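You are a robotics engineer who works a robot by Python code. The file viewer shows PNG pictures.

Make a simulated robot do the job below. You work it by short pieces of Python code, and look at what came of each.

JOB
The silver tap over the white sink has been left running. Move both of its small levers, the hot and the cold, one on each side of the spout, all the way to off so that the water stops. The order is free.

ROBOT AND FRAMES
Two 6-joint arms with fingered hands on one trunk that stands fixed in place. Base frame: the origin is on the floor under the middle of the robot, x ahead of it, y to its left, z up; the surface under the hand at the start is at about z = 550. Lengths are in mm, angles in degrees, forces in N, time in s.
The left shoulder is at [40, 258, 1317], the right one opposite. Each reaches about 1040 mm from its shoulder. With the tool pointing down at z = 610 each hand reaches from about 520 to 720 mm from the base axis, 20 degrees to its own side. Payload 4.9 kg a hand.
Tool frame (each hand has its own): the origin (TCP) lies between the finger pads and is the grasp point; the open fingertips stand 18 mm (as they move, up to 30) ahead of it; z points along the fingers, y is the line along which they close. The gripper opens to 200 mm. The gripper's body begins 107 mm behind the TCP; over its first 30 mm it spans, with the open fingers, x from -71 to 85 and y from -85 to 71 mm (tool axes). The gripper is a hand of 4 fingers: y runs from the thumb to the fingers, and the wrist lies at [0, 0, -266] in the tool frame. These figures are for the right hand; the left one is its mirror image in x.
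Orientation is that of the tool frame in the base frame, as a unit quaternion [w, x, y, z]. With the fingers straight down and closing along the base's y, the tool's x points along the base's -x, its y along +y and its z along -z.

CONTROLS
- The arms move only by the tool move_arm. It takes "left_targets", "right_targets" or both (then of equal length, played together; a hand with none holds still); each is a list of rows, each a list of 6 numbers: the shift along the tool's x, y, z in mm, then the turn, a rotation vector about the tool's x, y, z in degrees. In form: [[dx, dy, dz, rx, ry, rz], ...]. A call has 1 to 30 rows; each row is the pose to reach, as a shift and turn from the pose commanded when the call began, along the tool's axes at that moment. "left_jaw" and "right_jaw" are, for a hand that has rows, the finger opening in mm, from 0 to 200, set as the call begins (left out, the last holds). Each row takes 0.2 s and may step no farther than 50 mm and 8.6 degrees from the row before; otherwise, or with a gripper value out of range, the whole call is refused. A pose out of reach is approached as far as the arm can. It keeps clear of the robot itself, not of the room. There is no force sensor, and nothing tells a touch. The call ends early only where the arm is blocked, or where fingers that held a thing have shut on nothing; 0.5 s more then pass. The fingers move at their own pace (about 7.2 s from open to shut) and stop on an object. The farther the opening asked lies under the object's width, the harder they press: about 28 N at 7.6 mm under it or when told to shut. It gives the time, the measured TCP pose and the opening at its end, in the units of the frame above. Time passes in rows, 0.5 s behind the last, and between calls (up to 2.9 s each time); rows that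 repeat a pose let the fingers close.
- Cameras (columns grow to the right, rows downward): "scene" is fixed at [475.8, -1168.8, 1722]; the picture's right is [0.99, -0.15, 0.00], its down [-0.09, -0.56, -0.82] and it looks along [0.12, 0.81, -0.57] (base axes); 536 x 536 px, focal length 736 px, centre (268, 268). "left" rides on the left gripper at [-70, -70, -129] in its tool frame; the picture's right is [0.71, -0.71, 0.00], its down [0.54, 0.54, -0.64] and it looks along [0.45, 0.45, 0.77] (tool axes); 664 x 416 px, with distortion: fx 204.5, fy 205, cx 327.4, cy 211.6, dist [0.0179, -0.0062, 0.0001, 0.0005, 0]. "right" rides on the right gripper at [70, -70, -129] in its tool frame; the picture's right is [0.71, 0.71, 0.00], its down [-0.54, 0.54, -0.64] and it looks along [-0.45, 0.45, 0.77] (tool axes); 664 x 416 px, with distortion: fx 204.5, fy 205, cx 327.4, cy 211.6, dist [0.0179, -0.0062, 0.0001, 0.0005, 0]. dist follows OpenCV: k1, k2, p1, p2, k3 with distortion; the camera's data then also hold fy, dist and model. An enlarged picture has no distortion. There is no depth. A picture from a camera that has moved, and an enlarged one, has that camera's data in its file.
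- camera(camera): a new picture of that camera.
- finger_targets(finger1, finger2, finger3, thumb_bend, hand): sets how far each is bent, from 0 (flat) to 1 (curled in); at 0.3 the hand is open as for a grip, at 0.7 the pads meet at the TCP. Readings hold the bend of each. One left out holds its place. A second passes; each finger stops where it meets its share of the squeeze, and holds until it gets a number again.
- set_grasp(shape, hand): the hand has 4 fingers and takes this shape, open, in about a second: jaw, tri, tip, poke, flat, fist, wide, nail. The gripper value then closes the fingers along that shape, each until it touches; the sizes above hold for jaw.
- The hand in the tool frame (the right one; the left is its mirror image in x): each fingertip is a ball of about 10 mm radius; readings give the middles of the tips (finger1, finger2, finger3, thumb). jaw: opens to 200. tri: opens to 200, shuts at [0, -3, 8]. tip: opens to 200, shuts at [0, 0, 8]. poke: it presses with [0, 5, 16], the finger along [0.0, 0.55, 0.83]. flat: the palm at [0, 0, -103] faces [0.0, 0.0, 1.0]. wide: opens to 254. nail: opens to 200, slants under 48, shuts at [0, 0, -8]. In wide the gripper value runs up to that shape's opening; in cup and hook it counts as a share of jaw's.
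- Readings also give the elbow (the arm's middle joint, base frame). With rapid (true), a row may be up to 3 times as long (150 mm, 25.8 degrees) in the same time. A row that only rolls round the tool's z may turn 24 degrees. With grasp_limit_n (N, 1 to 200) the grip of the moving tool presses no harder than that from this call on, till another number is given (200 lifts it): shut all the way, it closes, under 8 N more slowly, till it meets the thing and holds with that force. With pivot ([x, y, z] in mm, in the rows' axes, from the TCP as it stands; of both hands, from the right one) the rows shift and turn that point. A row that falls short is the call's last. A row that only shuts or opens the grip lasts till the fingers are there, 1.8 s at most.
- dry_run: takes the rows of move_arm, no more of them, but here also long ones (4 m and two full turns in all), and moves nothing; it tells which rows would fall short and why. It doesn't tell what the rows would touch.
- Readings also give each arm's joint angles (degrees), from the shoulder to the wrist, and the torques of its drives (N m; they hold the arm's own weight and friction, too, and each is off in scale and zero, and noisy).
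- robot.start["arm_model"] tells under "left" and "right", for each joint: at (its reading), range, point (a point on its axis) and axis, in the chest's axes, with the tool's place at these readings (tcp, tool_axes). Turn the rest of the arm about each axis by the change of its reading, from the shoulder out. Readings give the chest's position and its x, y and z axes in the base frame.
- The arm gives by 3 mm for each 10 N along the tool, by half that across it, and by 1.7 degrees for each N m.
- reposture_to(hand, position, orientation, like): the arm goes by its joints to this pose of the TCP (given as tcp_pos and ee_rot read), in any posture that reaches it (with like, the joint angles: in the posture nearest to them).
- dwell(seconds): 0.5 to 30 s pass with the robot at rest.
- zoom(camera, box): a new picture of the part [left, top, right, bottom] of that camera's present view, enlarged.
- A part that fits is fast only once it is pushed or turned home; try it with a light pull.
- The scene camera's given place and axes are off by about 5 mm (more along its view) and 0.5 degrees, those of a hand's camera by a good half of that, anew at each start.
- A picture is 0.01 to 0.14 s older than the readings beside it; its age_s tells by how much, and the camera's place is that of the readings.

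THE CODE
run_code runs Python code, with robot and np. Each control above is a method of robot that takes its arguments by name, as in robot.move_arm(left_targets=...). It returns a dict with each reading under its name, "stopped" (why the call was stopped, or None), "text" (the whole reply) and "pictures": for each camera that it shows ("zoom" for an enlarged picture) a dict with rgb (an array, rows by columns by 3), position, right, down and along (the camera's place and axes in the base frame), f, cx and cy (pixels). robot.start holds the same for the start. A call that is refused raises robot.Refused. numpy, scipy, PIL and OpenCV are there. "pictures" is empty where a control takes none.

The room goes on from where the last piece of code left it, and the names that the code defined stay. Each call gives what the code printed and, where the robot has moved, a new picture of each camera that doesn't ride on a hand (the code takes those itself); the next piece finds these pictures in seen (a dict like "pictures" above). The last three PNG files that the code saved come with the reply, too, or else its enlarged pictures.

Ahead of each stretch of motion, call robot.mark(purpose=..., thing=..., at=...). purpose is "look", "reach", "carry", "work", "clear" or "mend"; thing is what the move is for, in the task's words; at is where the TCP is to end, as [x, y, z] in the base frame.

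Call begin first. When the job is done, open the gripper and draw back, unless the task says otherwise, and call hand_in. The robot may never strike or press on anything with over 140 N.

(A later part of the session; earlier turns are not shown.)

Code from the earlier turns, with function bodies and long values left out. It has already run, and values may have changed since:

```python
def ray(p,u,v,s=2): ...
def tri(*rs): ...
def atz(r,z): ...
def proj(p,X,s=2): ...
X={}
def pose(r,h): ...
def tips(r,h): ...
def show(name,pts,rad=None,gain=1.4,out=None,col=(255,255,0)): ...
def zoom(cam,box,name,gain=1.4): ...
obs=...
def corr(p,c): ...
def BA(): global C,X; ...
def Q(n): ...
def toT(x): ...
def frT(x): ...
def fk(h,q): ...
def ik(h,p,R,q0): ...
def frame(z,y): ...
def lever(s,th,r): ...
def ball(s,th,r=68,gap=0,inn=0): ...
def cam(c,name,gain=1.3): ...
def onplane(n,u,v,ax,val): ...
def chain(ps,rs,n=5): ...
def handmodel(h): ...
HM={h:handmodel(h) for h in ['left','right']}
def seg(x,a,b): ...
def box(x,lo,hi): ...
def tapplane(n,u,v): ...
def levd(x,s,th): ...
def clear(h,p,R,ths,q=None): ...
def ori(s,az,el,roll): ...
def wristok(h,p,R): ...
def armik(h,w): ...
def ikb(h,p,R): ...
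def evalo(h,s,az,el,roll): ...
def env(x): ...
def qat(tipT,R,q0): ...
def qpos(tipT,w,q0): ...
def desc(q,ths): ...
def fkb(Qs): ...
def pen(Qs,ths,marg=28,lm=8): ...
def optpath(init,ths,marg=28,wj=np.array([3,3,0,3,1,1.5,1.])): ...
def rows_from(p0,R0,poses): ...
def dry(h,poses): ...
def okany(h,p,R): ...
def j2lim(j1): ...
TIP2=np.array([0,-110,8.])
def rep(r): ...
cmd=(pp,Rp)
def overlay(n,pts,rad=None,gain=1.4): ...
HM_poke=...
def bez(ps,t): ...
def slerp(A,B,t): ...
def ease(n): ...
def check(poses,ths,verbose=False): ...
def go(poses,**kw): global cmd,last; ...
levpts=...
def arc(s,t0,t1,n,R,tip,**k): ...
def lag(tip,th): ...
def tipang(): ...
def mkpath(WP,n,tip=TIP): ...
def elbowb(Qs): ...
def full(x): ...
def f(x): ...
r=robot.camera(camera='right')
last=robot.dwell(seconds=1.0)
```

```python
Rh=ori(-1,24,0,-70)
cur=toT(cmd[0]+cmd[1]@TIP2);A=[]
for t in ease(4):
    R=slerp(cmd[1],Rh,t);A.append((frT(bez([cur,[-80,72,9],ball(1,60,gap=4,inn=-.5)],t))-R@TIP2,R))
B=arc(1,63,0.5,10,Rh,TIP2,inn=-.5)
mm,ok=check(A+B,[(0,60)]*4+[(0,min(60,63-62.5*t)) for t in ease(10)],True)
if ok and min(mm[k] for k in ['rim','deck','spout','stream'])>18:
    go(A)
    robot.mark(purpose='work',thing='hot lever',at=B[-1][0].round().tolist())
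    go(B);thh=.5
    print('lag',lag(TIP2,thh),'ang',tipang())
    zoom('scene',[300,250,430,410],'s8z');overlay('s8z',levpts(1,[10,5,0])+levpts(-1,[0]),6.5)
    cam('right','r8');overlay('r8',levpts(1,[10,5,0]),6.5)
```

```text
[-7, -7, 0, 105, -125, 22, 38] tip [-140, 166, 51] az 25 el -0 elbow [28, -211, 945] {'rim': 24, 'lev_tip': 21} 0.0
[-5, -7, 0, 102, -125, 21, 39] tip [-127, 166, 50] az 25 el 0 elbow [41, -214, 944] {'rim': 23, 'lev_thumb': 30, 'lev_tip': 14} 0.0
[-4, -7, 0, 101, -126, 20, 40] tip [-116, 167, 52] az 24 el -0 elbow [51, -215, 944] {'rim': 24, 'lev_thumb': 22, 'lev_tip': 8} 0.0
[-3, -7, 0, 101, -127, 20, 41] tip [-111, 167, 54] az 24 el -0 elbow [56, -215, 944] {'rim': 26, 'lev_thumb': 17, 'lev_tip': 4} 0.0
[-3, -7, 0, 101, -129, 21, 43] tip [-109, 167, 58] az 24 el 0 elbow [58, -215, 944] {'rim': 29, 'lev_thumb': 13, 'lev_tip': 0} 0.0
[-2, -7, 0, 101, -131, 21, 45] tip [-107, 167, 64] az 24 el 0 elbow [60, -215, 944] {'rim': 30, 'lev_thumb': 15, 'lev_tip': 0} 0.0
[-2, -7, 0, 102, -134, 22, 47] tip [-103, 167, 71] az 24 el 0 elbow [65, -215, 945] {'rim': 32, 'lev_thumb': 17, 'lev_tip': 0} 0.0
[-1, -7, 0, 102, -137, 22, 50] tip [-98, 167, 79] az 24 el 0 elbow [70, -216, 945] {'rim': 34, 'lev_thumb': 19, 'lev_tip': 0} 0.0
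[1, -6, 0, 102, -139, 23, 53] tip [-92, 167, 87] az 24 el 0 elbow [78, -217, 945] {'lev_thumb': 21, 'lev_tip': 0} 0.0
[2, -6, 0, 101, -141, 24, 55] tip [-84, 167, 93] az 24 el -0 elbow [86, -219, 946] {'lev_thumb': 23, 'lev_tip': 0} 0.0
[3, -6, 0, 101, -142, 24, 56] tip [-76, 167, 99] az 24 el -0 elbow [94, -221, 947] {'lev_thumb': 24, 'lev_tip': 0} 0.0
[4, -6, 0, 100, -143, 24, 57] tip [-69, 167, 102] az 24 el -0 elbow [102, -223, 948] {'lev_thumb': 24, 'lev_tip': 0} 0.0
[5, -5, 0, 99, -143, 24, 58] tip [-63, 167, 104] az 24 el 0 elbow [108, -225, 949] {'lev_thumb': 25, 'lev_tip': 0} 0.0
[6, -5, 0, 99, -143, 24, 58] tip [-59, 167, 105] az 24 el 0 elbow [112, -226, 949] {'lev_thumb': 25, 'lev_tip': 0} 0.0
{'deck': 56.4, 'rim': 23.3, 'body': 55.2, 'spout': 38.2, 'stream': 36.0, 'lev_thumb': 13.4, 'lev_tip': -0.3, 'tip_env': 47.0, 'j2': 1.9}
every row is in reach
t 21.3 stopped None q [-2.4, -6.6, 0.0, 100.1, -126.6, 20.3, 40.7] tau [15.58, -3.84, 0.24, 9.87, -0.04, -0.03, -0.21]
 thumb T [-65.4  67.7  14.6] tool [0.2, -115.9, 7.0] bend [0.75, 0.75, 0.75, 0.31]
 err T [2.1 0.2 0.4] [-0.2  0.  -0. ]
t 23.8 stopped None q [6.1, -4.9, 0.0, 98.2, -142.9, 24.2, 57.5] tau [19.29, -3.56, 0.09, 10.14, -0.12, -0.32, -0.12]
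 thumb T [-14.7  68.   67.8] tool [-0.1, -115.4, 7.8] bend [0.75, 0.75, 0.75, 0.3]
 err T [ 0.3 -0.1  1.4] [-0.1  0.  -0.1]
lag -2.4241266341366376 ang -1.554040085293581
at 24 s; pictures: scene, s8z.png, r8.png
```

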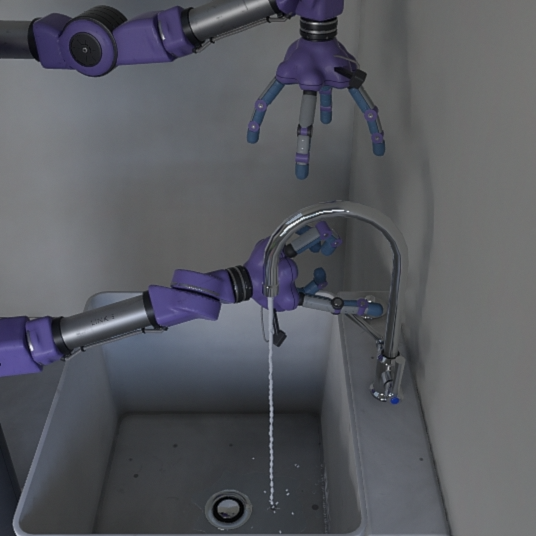

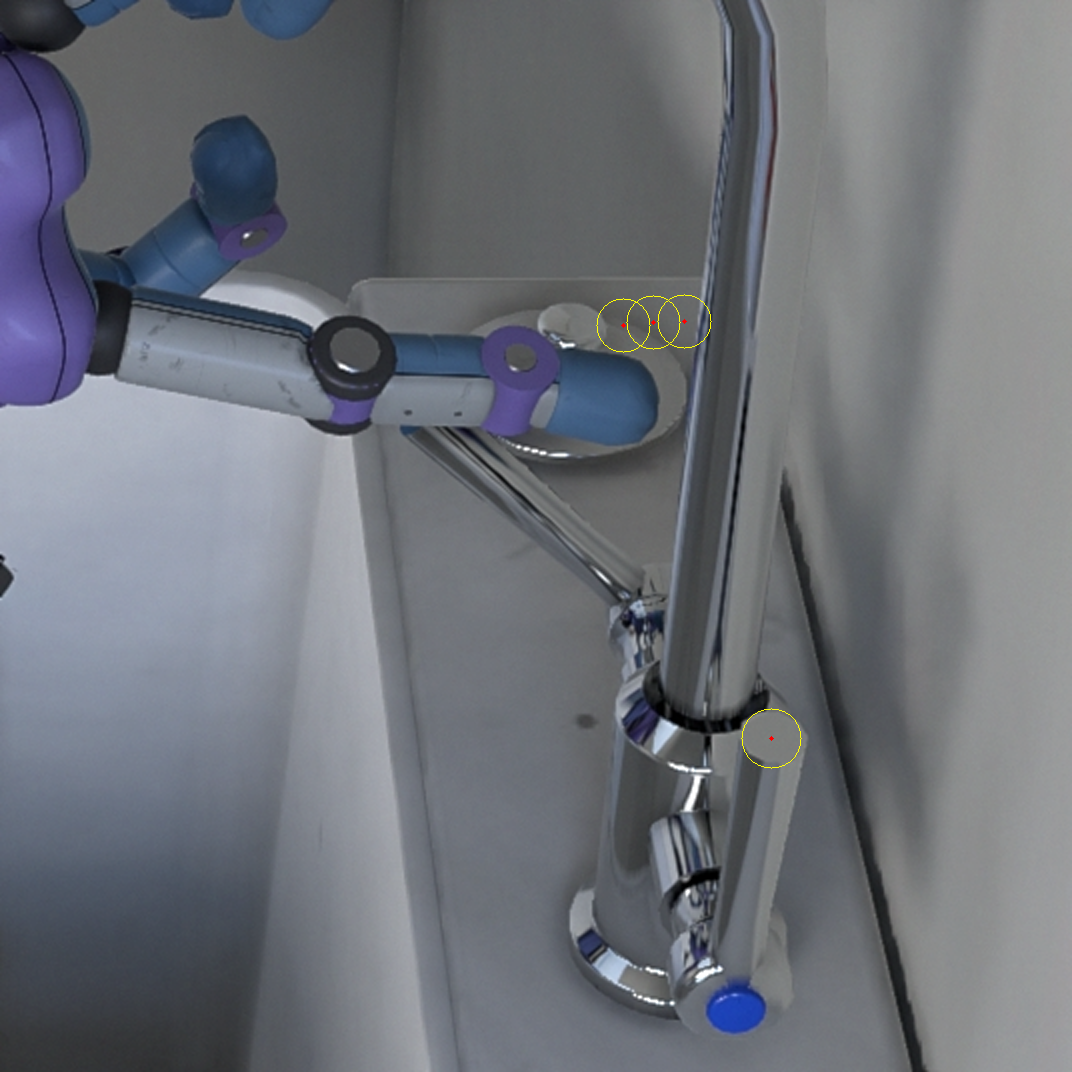

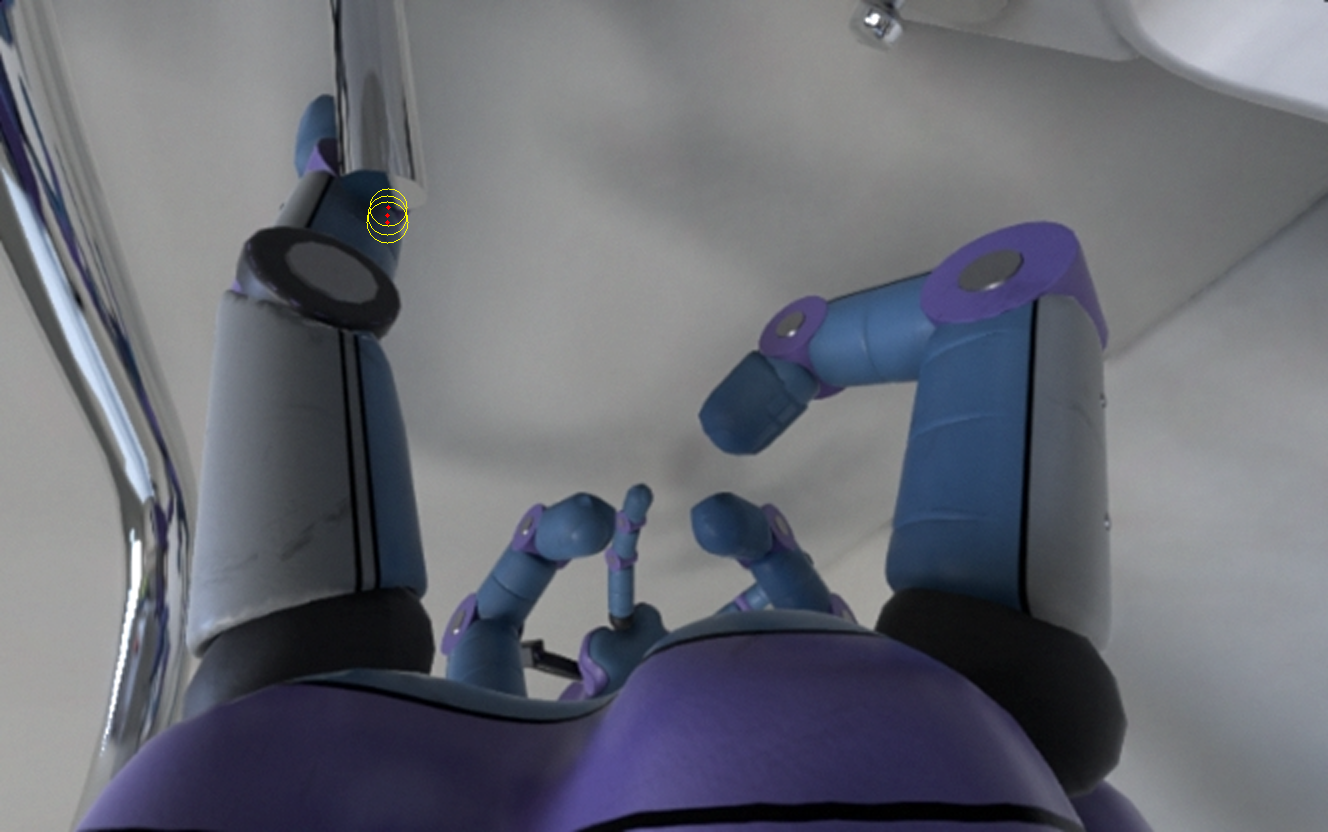

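```python
def levang(n,s,u,v):
    best=min((np.linalg.norm(proj(Q(n),np.array([frT(lever(s,th,r)) for r in np.arange(30,86,.5)]))-[u,v],axis=1).min(),th) for th in np.arange(-10,70,.25))
    return best
print(levang('s8z',1,480,463),levang('s8z',1,452,440))
p,R=pose(last,'right')
print('PIP',onplane('r8',335,272,0,13),'DIP',onplane('s8z',521,357,0,-11),'PIP',onplane('s8z',355,349,0,-13))
zoom('right',[110,0,290,130],'r8z');overlay('r8z',levpts(1,[50,45,40])+[tips(last,'right')[3]],7)
zoom('scene',[325,285,395,355],'s8zz');overlay('s8zz',levpts(1,[50,45,40])+[tips(last,'right')[3]],7)
```

```text
(np.float64(0.33859507203117506), np.float64(47.75)) (np.float64(0.7950848652907699), np.float64(48.0))
PIP [ 13.  -90.2 -56.6] DIP [ -11.  -103.8  -17.2] PIP [-13.  -90.3 -56.6]
at 24 s; pictures: r8z.png, s8zz.png
```

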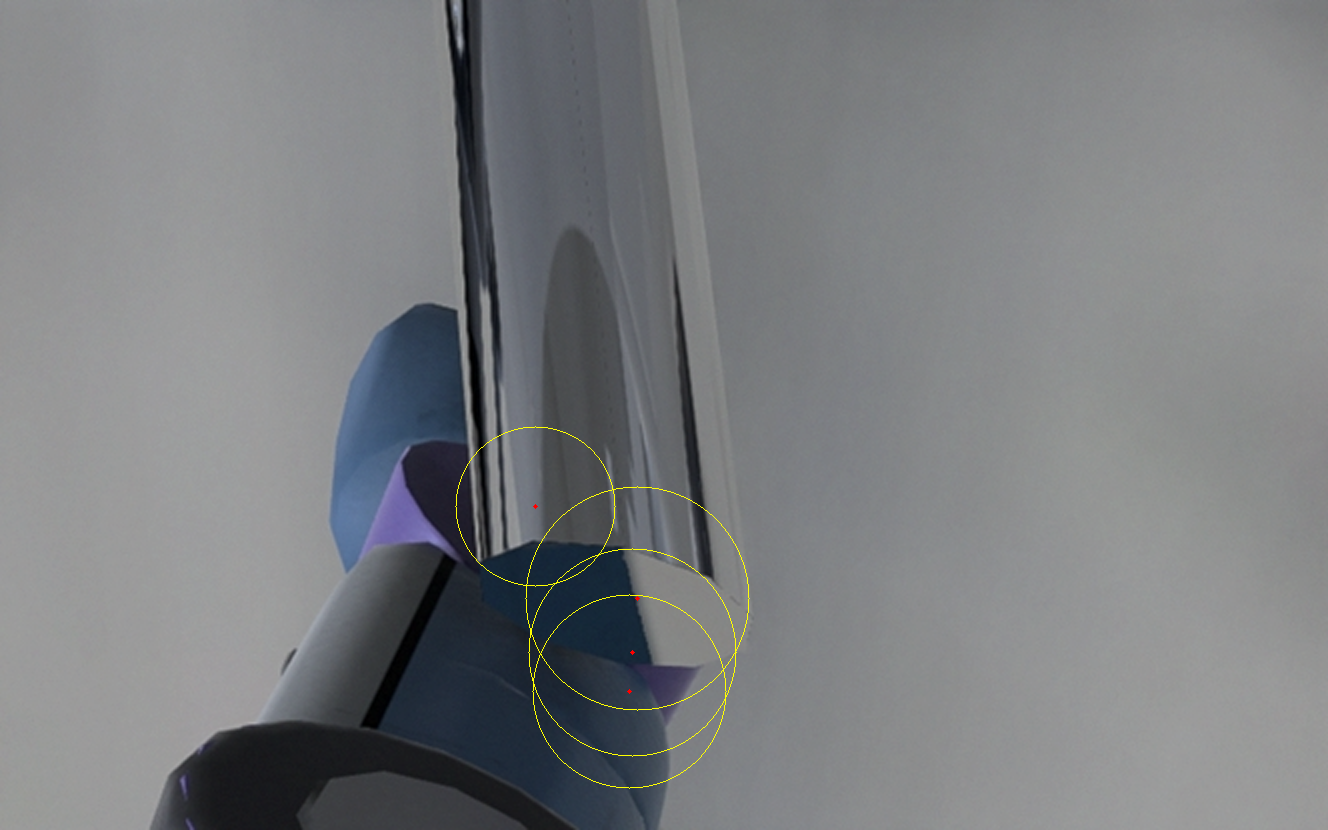

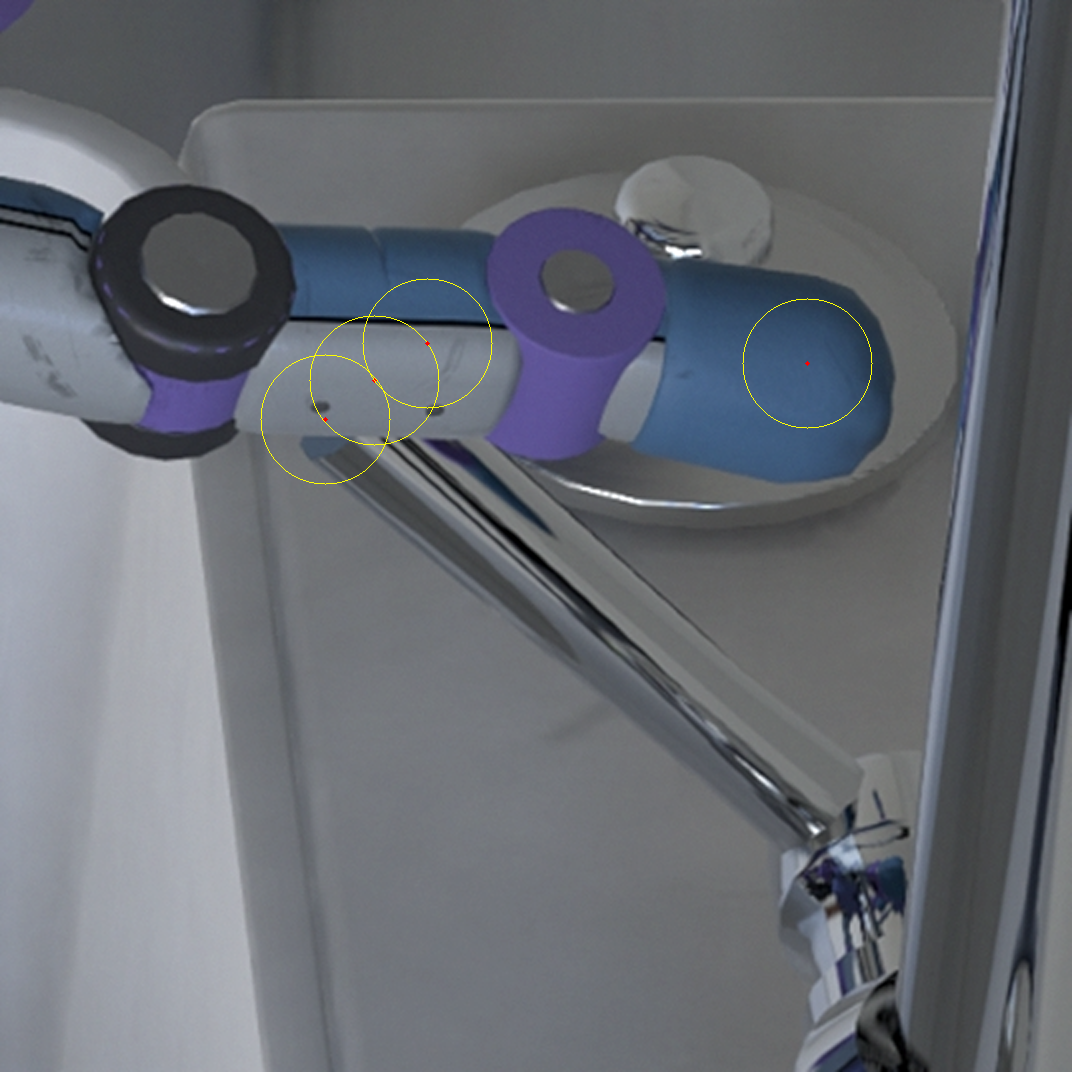

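```python
TIP2=np.array([0,-115.6,7.4])
HM['right']=HM_open=(HM_poke[0],np.array(chain([(0,-57,-107),(0,-90,-56.6),(0,-104,-17)],[14,13,11.5])),np.array(chain([(0,-104,-17),TIP2],[11,10.5])))
def hb(th,gap=0): return ball(1,th,r=65+8*th/48.,gap=gap,inn=-(0.8+1.7*max(th,0)/48.))
cur=toT(cmd[0]+cmd[1]@TIP2);print(cur,hb(48,4))
WP=np.array([[*x,24,0,-70] for x in [cur,[-28,66,79],[-60,66,85],[-87,70,73],[-93,74,51],[-82,75,36],hb(48,4)]])
PM=mkpath(WP,12,TIP2)
mm,ok=check(PM,(0,48),True)
if ok and min(mm[k] for k in ['rim','deck','spout','stream'])>18:
    robot.mark(purpose='mend',thing='hot lever',at=PM[-1][0].round().tolist())
    go(PM)
    zoom('right',[110,0,290,130],'r9z');overlay('r9z',levpts(1,[48])+[tips(last,'right')[3]],7)
    zoom('scene',[320,285,390,355],'s9z');overlay('s9z',levpts(1,[48])+[tips(last,'right')[3]],7)
```

```text
[-15.5  67.8  65.9] [-68.   75.7  33.6]
[6, -5, 0, 99, -144, 25, 59] tip [-61, 167, 108] az 24 el 0 elbow [110, -225, 949] {'lev_thumb': 3, 'lev_tip': 7} 0.0
[5, -5, 0, 101, -146, 26, 60] tip [-66, 166, 114] az 24 el 0 elbow [106, -224, 949] {'spout': 34, 'lev_thumb': 8, 'lev_tip': 10} 0.0
[4, -6, 0, 103, -148, 27, 61] tip [-76, 165, 121] az 24 el -0 elbow [98, -221, 948] {'spout': 30, 'stream': 34, 'lev_thumb': 14, 'lev_tip': 15} 0.0
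[2, -7, 0, 106, -150, 28, 61] tip [-91, 165, 125] az 24 el -0 elbow [85, -216, 946] {'spout': 29, 'lev_thumb': 20, 'lev_tip': 16} 0.0
[-1, -8, 0, 109, -150, 28, 60] tip [-106, 166, 124] az 24 el -0 elbow [70, -209, 946] {'spout': 33, 'lev_thumb': 28, 'lev_tip': 14} 0.0
[-3, -9, 0, 110, -149, 28, 58] tip [-121, 167, 120] az 24 el -0 elbow [55, -201, 946] {'lev_tip': 15} 0.0
[-5, -10, 0, 111, -146, 27, 54] tip [-132, 170, 110] az 24 el -0 elbow [42, -194, 947] {'lev_tip': 16} 0.0
[-6, -10, 0, 110, -142, 26, 51] tip [-137, 173, 96] az 24 el -0 elbow [35, -191, 947] {'lev_tip': 16} 0.0
[-6, -10, 0, 107, -138, 24, 47] tip [-133, 174, 82] az 24 el -0 elbow [38, -194, 947] {'lev_tip': 14} 0.0
[-4, -9, 0, 105, -136, 23, 46] tip [-123, 175, 74] az 24 el 0 elbow [47, -199, 946] {'lev_thumb': 30, 'lev_tip': 10} 0.0
[-3, -9, 0, 103, -135, 23, 46] tip [-115, 175, 73] az 24 el -0 elbow [55, -202, 946] {'lev_thumb': 23, 'lev_tip': 5} 0.0
[-3, -9, 0, 103, -135, 22, 47] tip [-112, 175, 73] az 24 el 0 elbow [58, -203, 946] {'lev_thumb': 20, 'lev_tip': 3} 0.0
{'rim': 36.1, 'body': 59.7, 'spout': 29.1, 'stream': 33.9, 'left': 57.9, 'lev_thumb': 3.1, 'lev_tip': 3.3, 'tip_env': 46.0, 'j2': -1.2}
right hand would fall short: row 7, 8, 9 (row 7: the arm would meet the robot's body; short by 6.0 mm and 0.0 degrees; another posture of the arm reaches the last pose)
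at 24 s; pictures: scene
```

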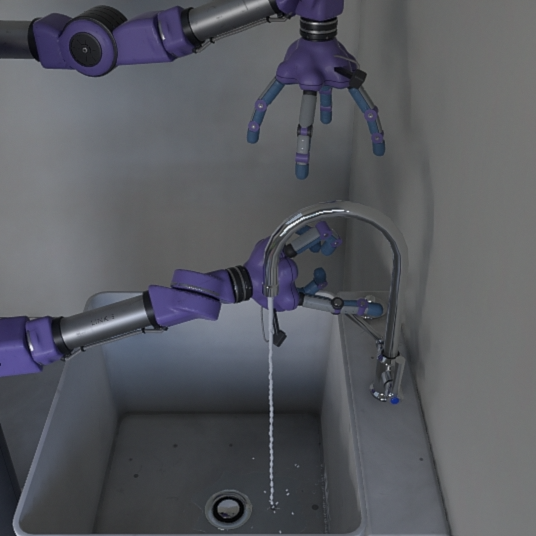

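```python
WP[:,3]=[24,24.2,25.5,27,27.5,27.3,27];Rh=ori(-1,27,0,-70)
PM=mkpath(WP,12,TIP2)
mm,ok=check(PM,(0,48))
mm2,ok2=check(PM+[(frT(hb(t))-Rh@TIP2,Rh) for t in (40,30,20,10,0,-5)],[(0,48)]*12+[(0,t) for t in (40,30,20,10,0,-5)])
if ok and ok2 and min(mm2[k] for k in ['rim','deck','spout','stream'])>18:
    robot.mark(purpose='mend',thing='hot lever',at=PM[-1][0].round().tolist())
    go(PM)
    zoom('right',[110,0,290,130],'r9z');overlay('r9z',levpts(1,[48])+[tips(last,'right')[3]],7)
    zoom('scene',[320,285,390,355],'s9z');overlay('s9z',levpts(1,[48])+[tips(last,'right')[3]],7)
```

```text
{'rim': 34.3, 'body': 59.7, 'spout': 26.8, 'stream': 33.0, 'left': 59.1, 'lev_thumb': 3.1, 'lev_tip': 3.3, 'tip_env': 46.0, 'j2': 2.5}
every row is in reach
{'rim': 34.3, 'body': 54.0, 'spout': 26.8, 'stream': 31.4, 'left': 59.1, 'lev_thumb': 3.1, 'lev_tip': -0.8, 'tip_env': 42.7, 'j2': 2.5}
every row is in reach
t 26.8 stopped None q [-2.5, -5.7, 0.0, 102.9, -129.7, 24.7, 43.2] tau [15.16, -2.82, 0.27, 10.36, 0.01, -0.11, -0.29]
 thumb T [-69.5  75.   33.7] tool [-0.3, -115.1, 7.2] bend [0.75, 0.75, 0.75, 0.31]
 err T [-0.9 -0.7 -0.3] [ 0.2 -0.1  0. ]
at 27 s; pictures: scene, r9z.png, s9z.png
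```

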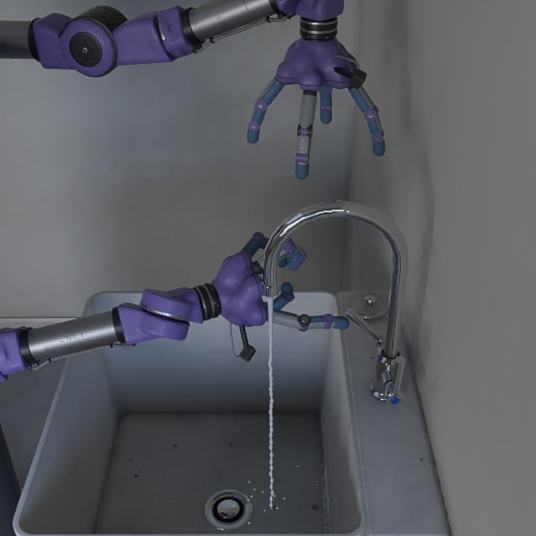

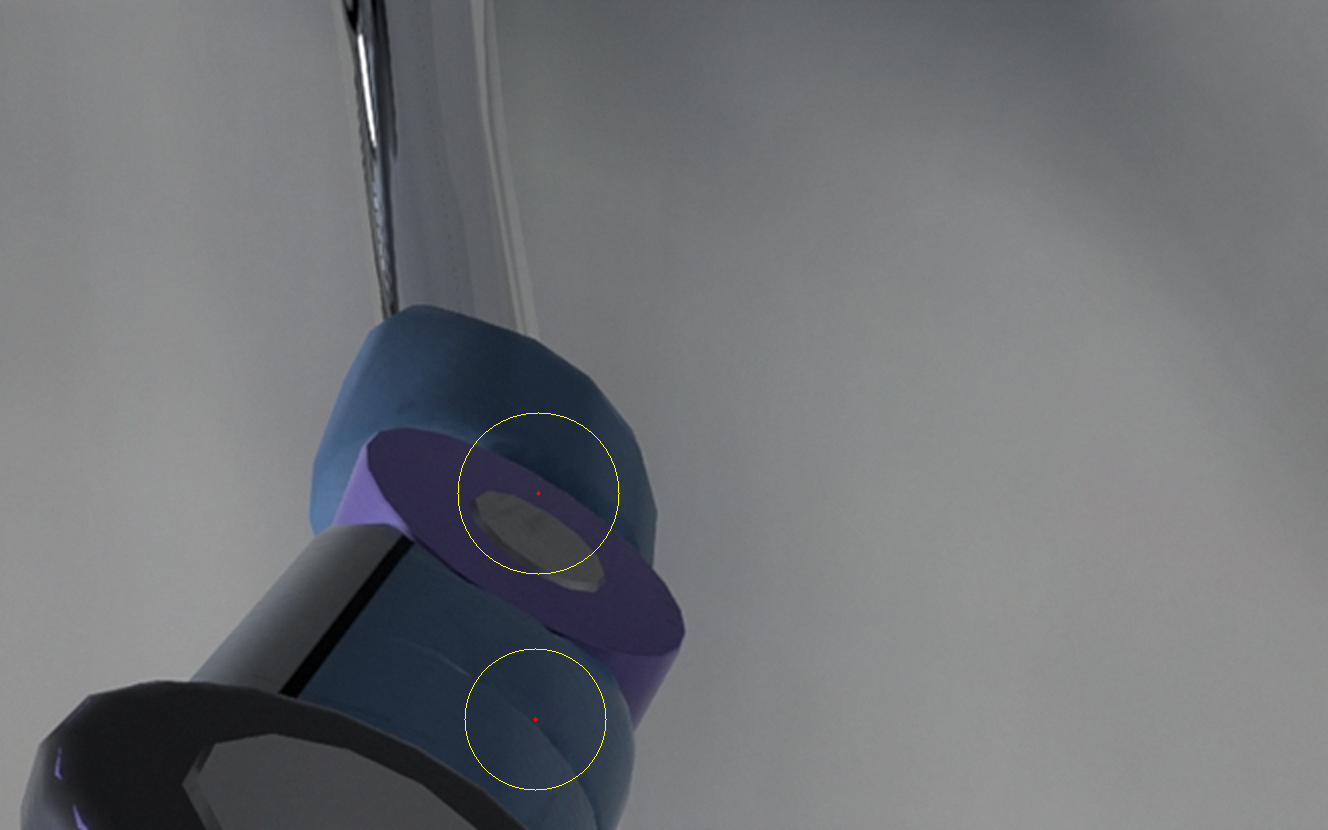

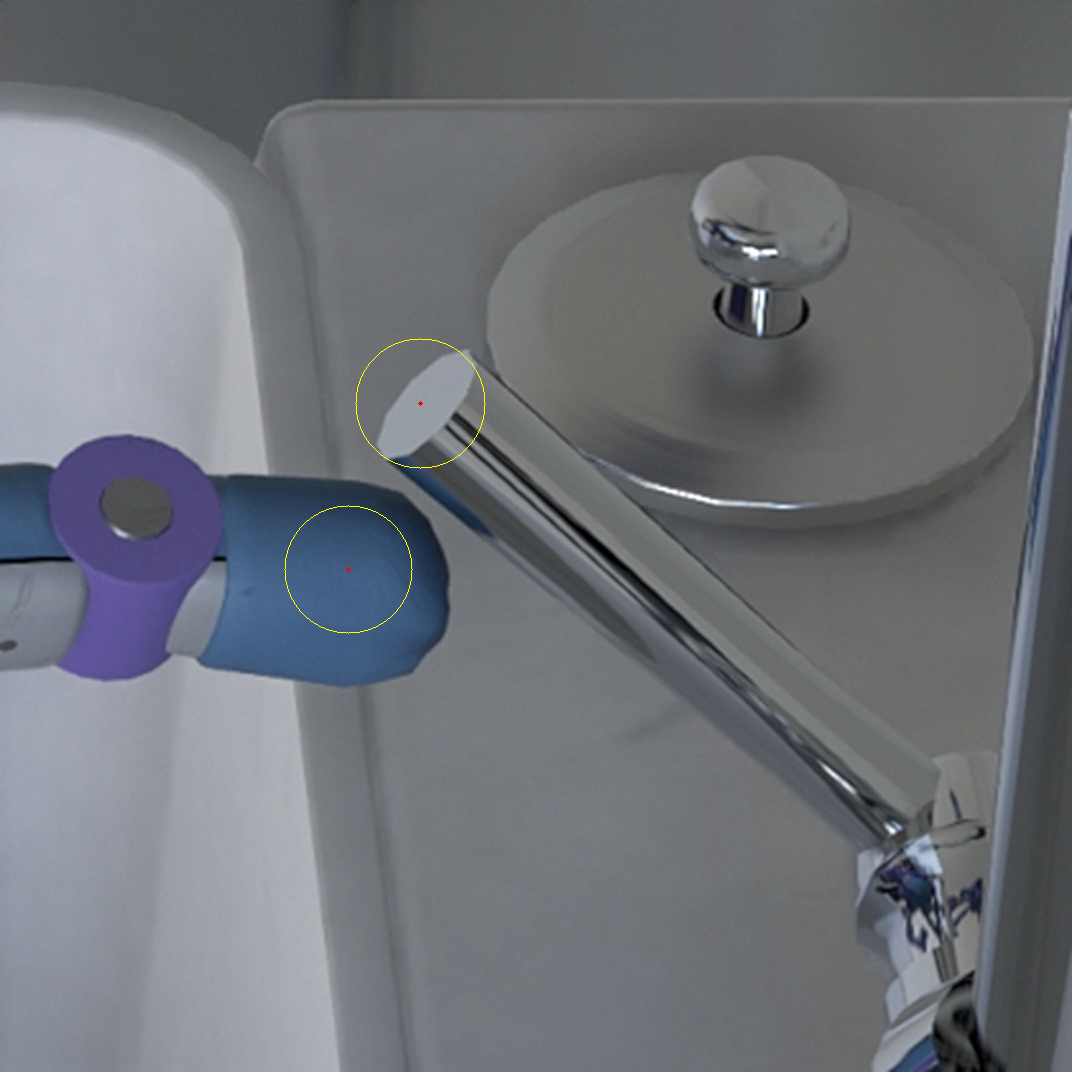

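```python
robot.mark(purpose='work',thing='hot lever',at=(frT(hb(-3))-Rh@TIP2).round().tolist())
off=np.zeros(3)
def harc(t0,t1,n): return [(frT(hb(t0+(t1-t0)*t)+off)-Rh@TIP2,Rh) for t in ease(n)]
thh=51
for t1,n in [(36,4),(18,4),(1,4)]:
    go(harc(thh,t1,n));thh=t1
    dev=toT(tips(last,'right')[3])-hb(thh);print('dev',dev,'ang',tipang())
    if abs(dev[1])>2.5 or lag(TIP2,thh)>4.5 or last['stopped']: break
zoom('right',[110,0,290,130],'r10z');overlay('r10z',levpts(1,[thh])+[tips(last,'right')[3]],7)
zoom('scene',[325,280,400,355],'s10z');overlay('s10z',levpts(1,[thh])+[tips(last,'right')[3]],7)
```

```text
t 28.0 stopped None q [-0.5, -5.3, 0.0, 103.0, -134.7, 25.7, 48.5] tau [17.95, -2.52, -0.53, 10.25, 0.15, -0.2, -0.41]
 thumb T [-57.4  63.4  45. ] tool [-0.7, -124.8, 2.1] bend [0.75, 0.75, 0.75, 0.3]
 err T [-1.  -1.   0.1] [ 0.3 -0.1  0.2]
dev [ -2.3 -11.5  -2.7] ang 38.84050932286102
at 28 s; pictures: scene, r10z.png, s10z.png
```

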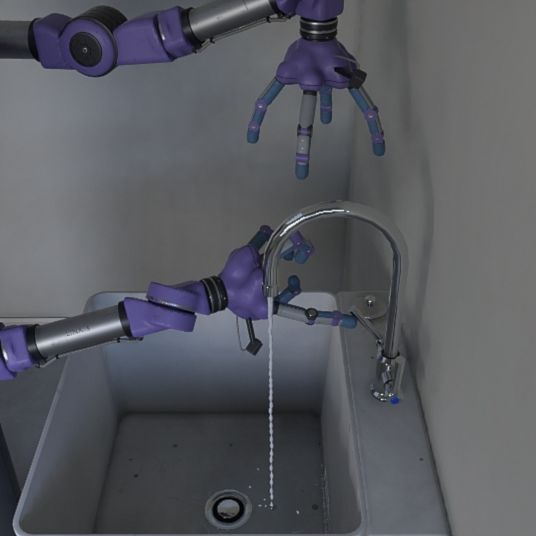

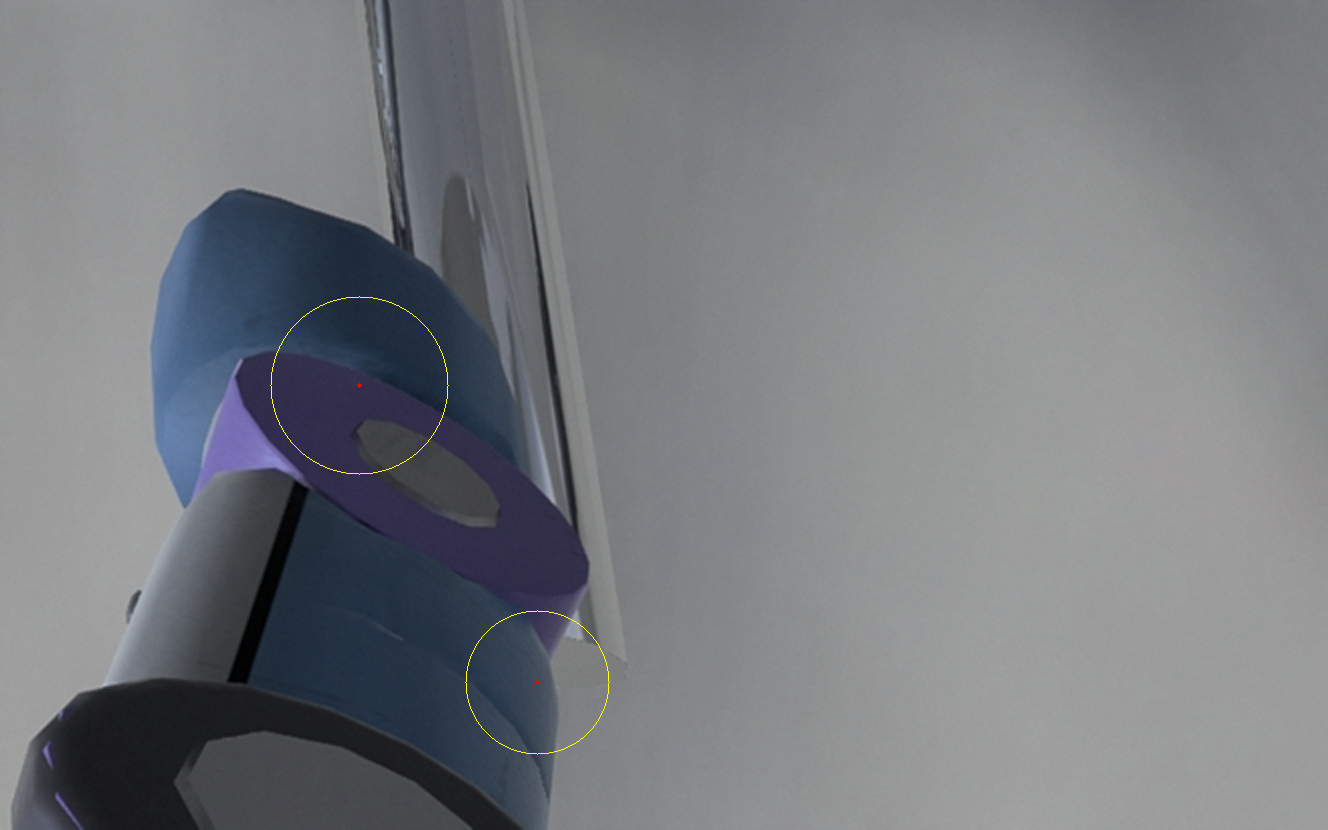

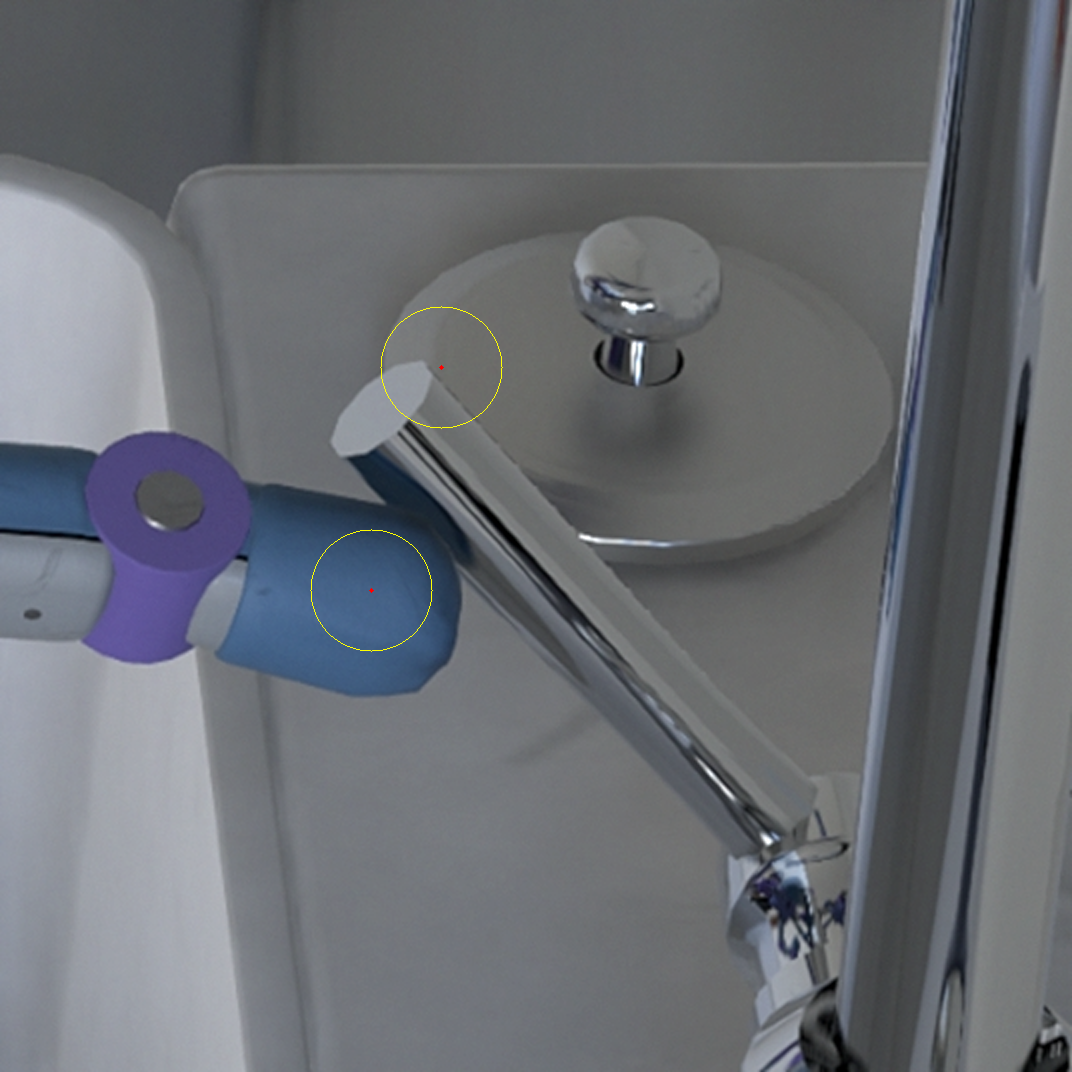

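```python
print(levang('s10z',1,383,409))
TIP2=np.array([0,-110,8.])
o=[]
for d in [(1,0),(0,1),(-1,0)]: o+=chain([(d[0]*a,d[1]*a,z) for a,z in [(58,-107),(94,-59),(107,-20),(110,8)]],[14,15,13,11])+chain([(d[0]*a,d[1]*a,z) for a,z in [(34,-38),(50,-8),(80,8),(110,8)]],[11]*4)
HM['right']=(np.vstack([o,HM_poke[0]]),np.array(chain([(0,-57,-107),(0,-94,-59),(0,-107,-20)],[14,14,12.5])),np.array(chain([(0,-107,-20),TIP2],[11,10])))
def hb(th,gap=0): return ball(1,th,r=65+8*th/48.,gap=gap,inn=-(0.3+1.7*max(th,0)/48.))
Rh=ori(-1,26,0,-70)
pe=frT(hb(42,3))-Rh@TIP2
PM=[((cmd[0]+pe)/2,slerp(cmd[1],Rh,.5)),(pe,Rh)]
mm,ok=check(PM+[(frT(hb(t))-Rh@TIP2,Rh) for t in (40,30,20,10,0,-5)],[(0,42)]*2+[(0,t) for t in (40,30,20,10,0,-5)])
if ok and min(mm[k] for k in ['rim','deck','spout','stream','plug','left','wall'])>18:
    robot.mark(purpose='mend',thing='hot lever',at=pe.round().tolist())
    go(PM)
    last=robot.set_grasp(shape='jaw',hand='right');rep(last);print(last['right_fingertips'],hb(42,3))
    zoom('right',[110,0,290,130],'r11z');overlay('r11z',levpts(1,[42])+[tips(last,'right')[3]],7)
    zoom('scene',[280,250,400,370],'s11z');overlay('s11z',levpts(1,[42])+[tips(last,'right')[3]],7)
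```

```text
(np.float64(0.8976647477702717), np.float64(42.0))
{'deck': 37.3, 'rim': 34.0, 'plug': 40.1, 'body': 49.6, 'spout': 33.4, 'stream': 30.0, 'lev_thumb': 16.3, 'lev_tip': -2.0, 'tip_env': 43.2, 'j2': 3.8}
every row is in reach
t 28.9 stopped None q [-1.5, -5.5, 0.0, 102.8, -133.3, 24.2, 47.5] tau [16.07, -3.71, 0.44, 9.72, 0.18, -0.18, -0.33]
 thumb T [-62.1  70.7  40.9] tool [-0.5, -113.7, 6.8] bend [0.75, 0.75, 0.75, 0.31]
 err T [ 0.2 -0.3  1.4] [0.1 0.  0.1]
t 29.8 stopped None q [-1.5, -5.5, 0.0, 102.8, -133.3, 24.2, 47.4] tau [15.76, -3.02, 0.37, 10.23, 0.09, -0.16, -0.2]
 thumb T [-62.8  73.   40.8] tool [0.1, -111.3, 7.4] bend [0.31, 0.31, 0.31, 0.32]
[[107.9, 0.0, 9.0], [1.0, 107.1, 9.4], [-106.0, -0.3, 9.4], [0.1, -111.3, 7.4]] [-62.7  74.8  40.5]
at 31 s; pictures: scene, r11z.png, s11z.png
```

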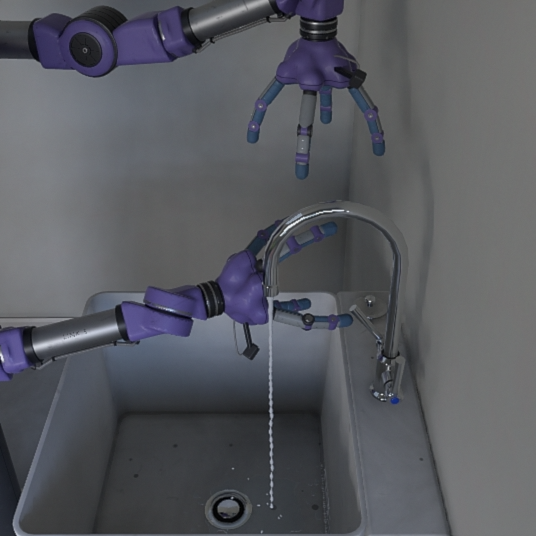

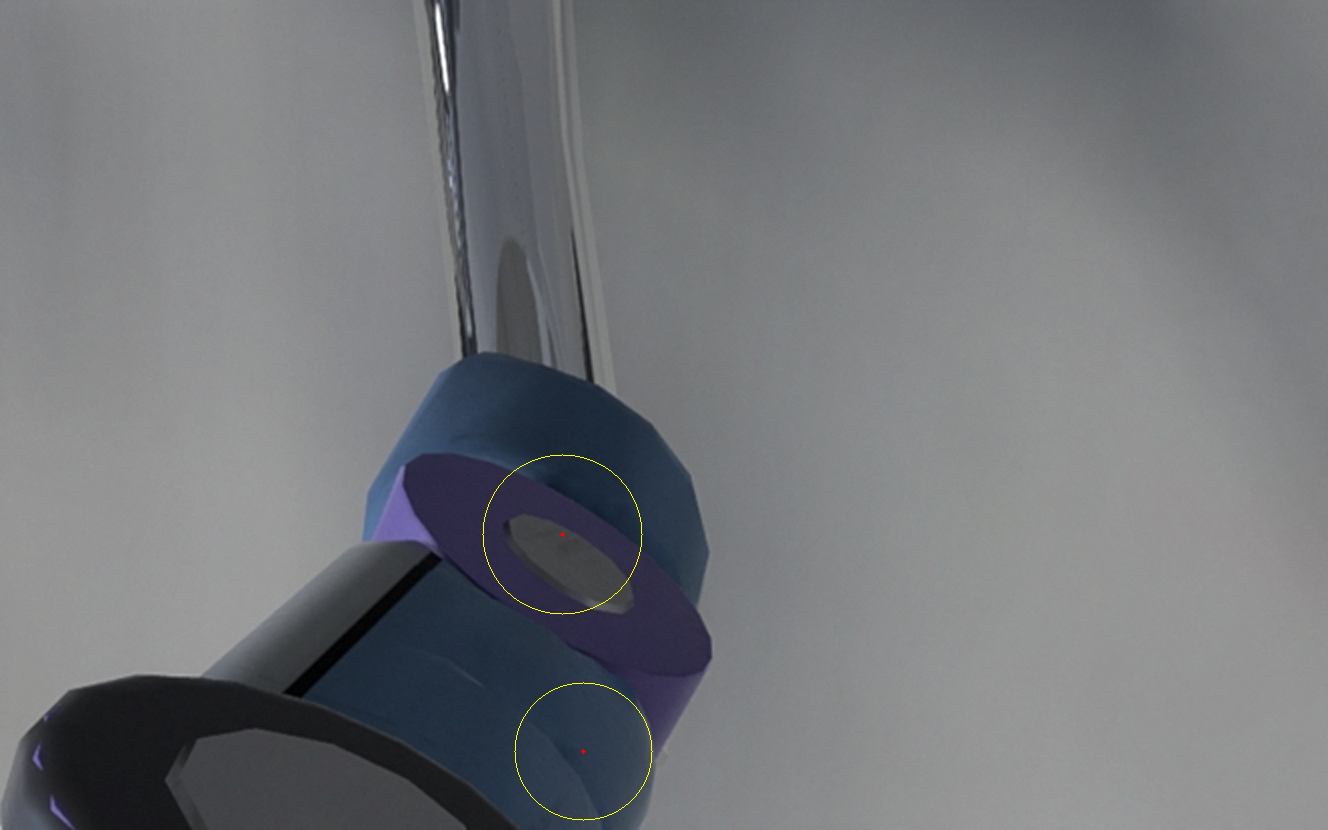

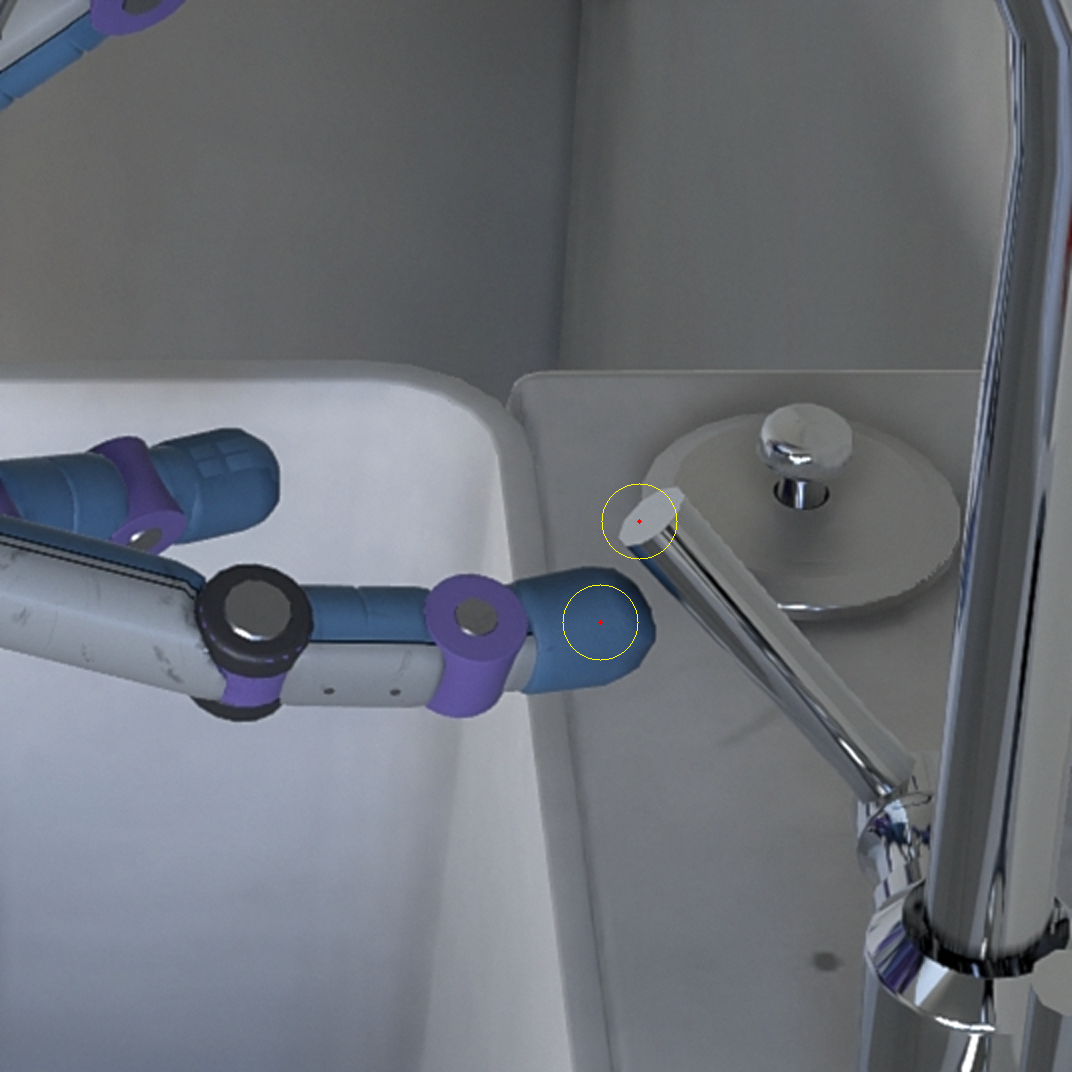

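```python
robot.mark(purpose='work',thing='hot lever',at=(frT(hb(-3))-Rh@TIP2).round().tolist())
off=np.array([0,2.,0])
thh=44
for t1,n in [(32,3),(17,4),(1,4)]:
    go(harc(thh,t1,n));thh=t1
    dev=toT(tips(last,'right')[3])-hb(thh)-off;print('dev',dev,'ang',tipang())
    if abs(dev[1])>3 or lag(TIP2,thh)>4.5 or last['stopped']: break
    off=off*.5
zoom('right',[110,0,290,130],'r12z');overlay('r12z',levpts(1,[thh])+[tips(last,'right')[3]],7)
zoom('scene',[290,250,410,370],'s12z');overlay('s12z',levpts(1,[thh])+[tips(last,'right')[3]],7)
```

```text
t 31.6 stopped None q [0.3, -5.5, 0.0, 102.3, -137.3, 24.8, 51.5] tau [19.18, -3.48, 0.39, 10.36, 0.19, -0.3, -0.41]
 thumb T [-52.8  75.3  49.4] tool [-0.3, -110.5, 7.0] bend [0.3, 0.3, 0.3, 0.29]
 err T [ 0.2  0.2 -0.6] [0.5 0.  0.5]
dev [-1.5 -0.9 -1.5] ang 33.67140281557631
t 32.8 stopped None q [2.7, -4.6, 0.0, 101.0, -139.6, 25.3, 54.6] tau [19.67, -3.48, 0.4, 9.98, 0.01, -0.29, -0.35]
 thumb T [-38.2  72.8  59.2] tool [-0.3, -109.7, 8.3] bend [0.3, 0.3, 0.3, 0.3]
 err T [-1.5 -1.4 -0.3] [0.7 0.  0.5]
dev [-2.6 -1.4 -0.9] ang 19.289802906579283
t 33.9 stopped None q [5.6, -3.6, 0.0, 98.5, -139.8, 25.2, 55.7] tau [20.24, -2.79, 0.33, 10.37, 0.1, -0.21, -0.35]
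 thumb T [-18.2  71.4  63.8] tool [0.0, -109.0, 9.7] bend [0.3, 0.3, 0.3, 0.3]
 err T [-0.5 -2.4 -0.8] [ 0.7 -0.   0.3]
dev [-0.6 -1.2 -1.1] ang 1.5554225924011686
at 34 s; pictures: scene, r12z.png, s12z.png
```

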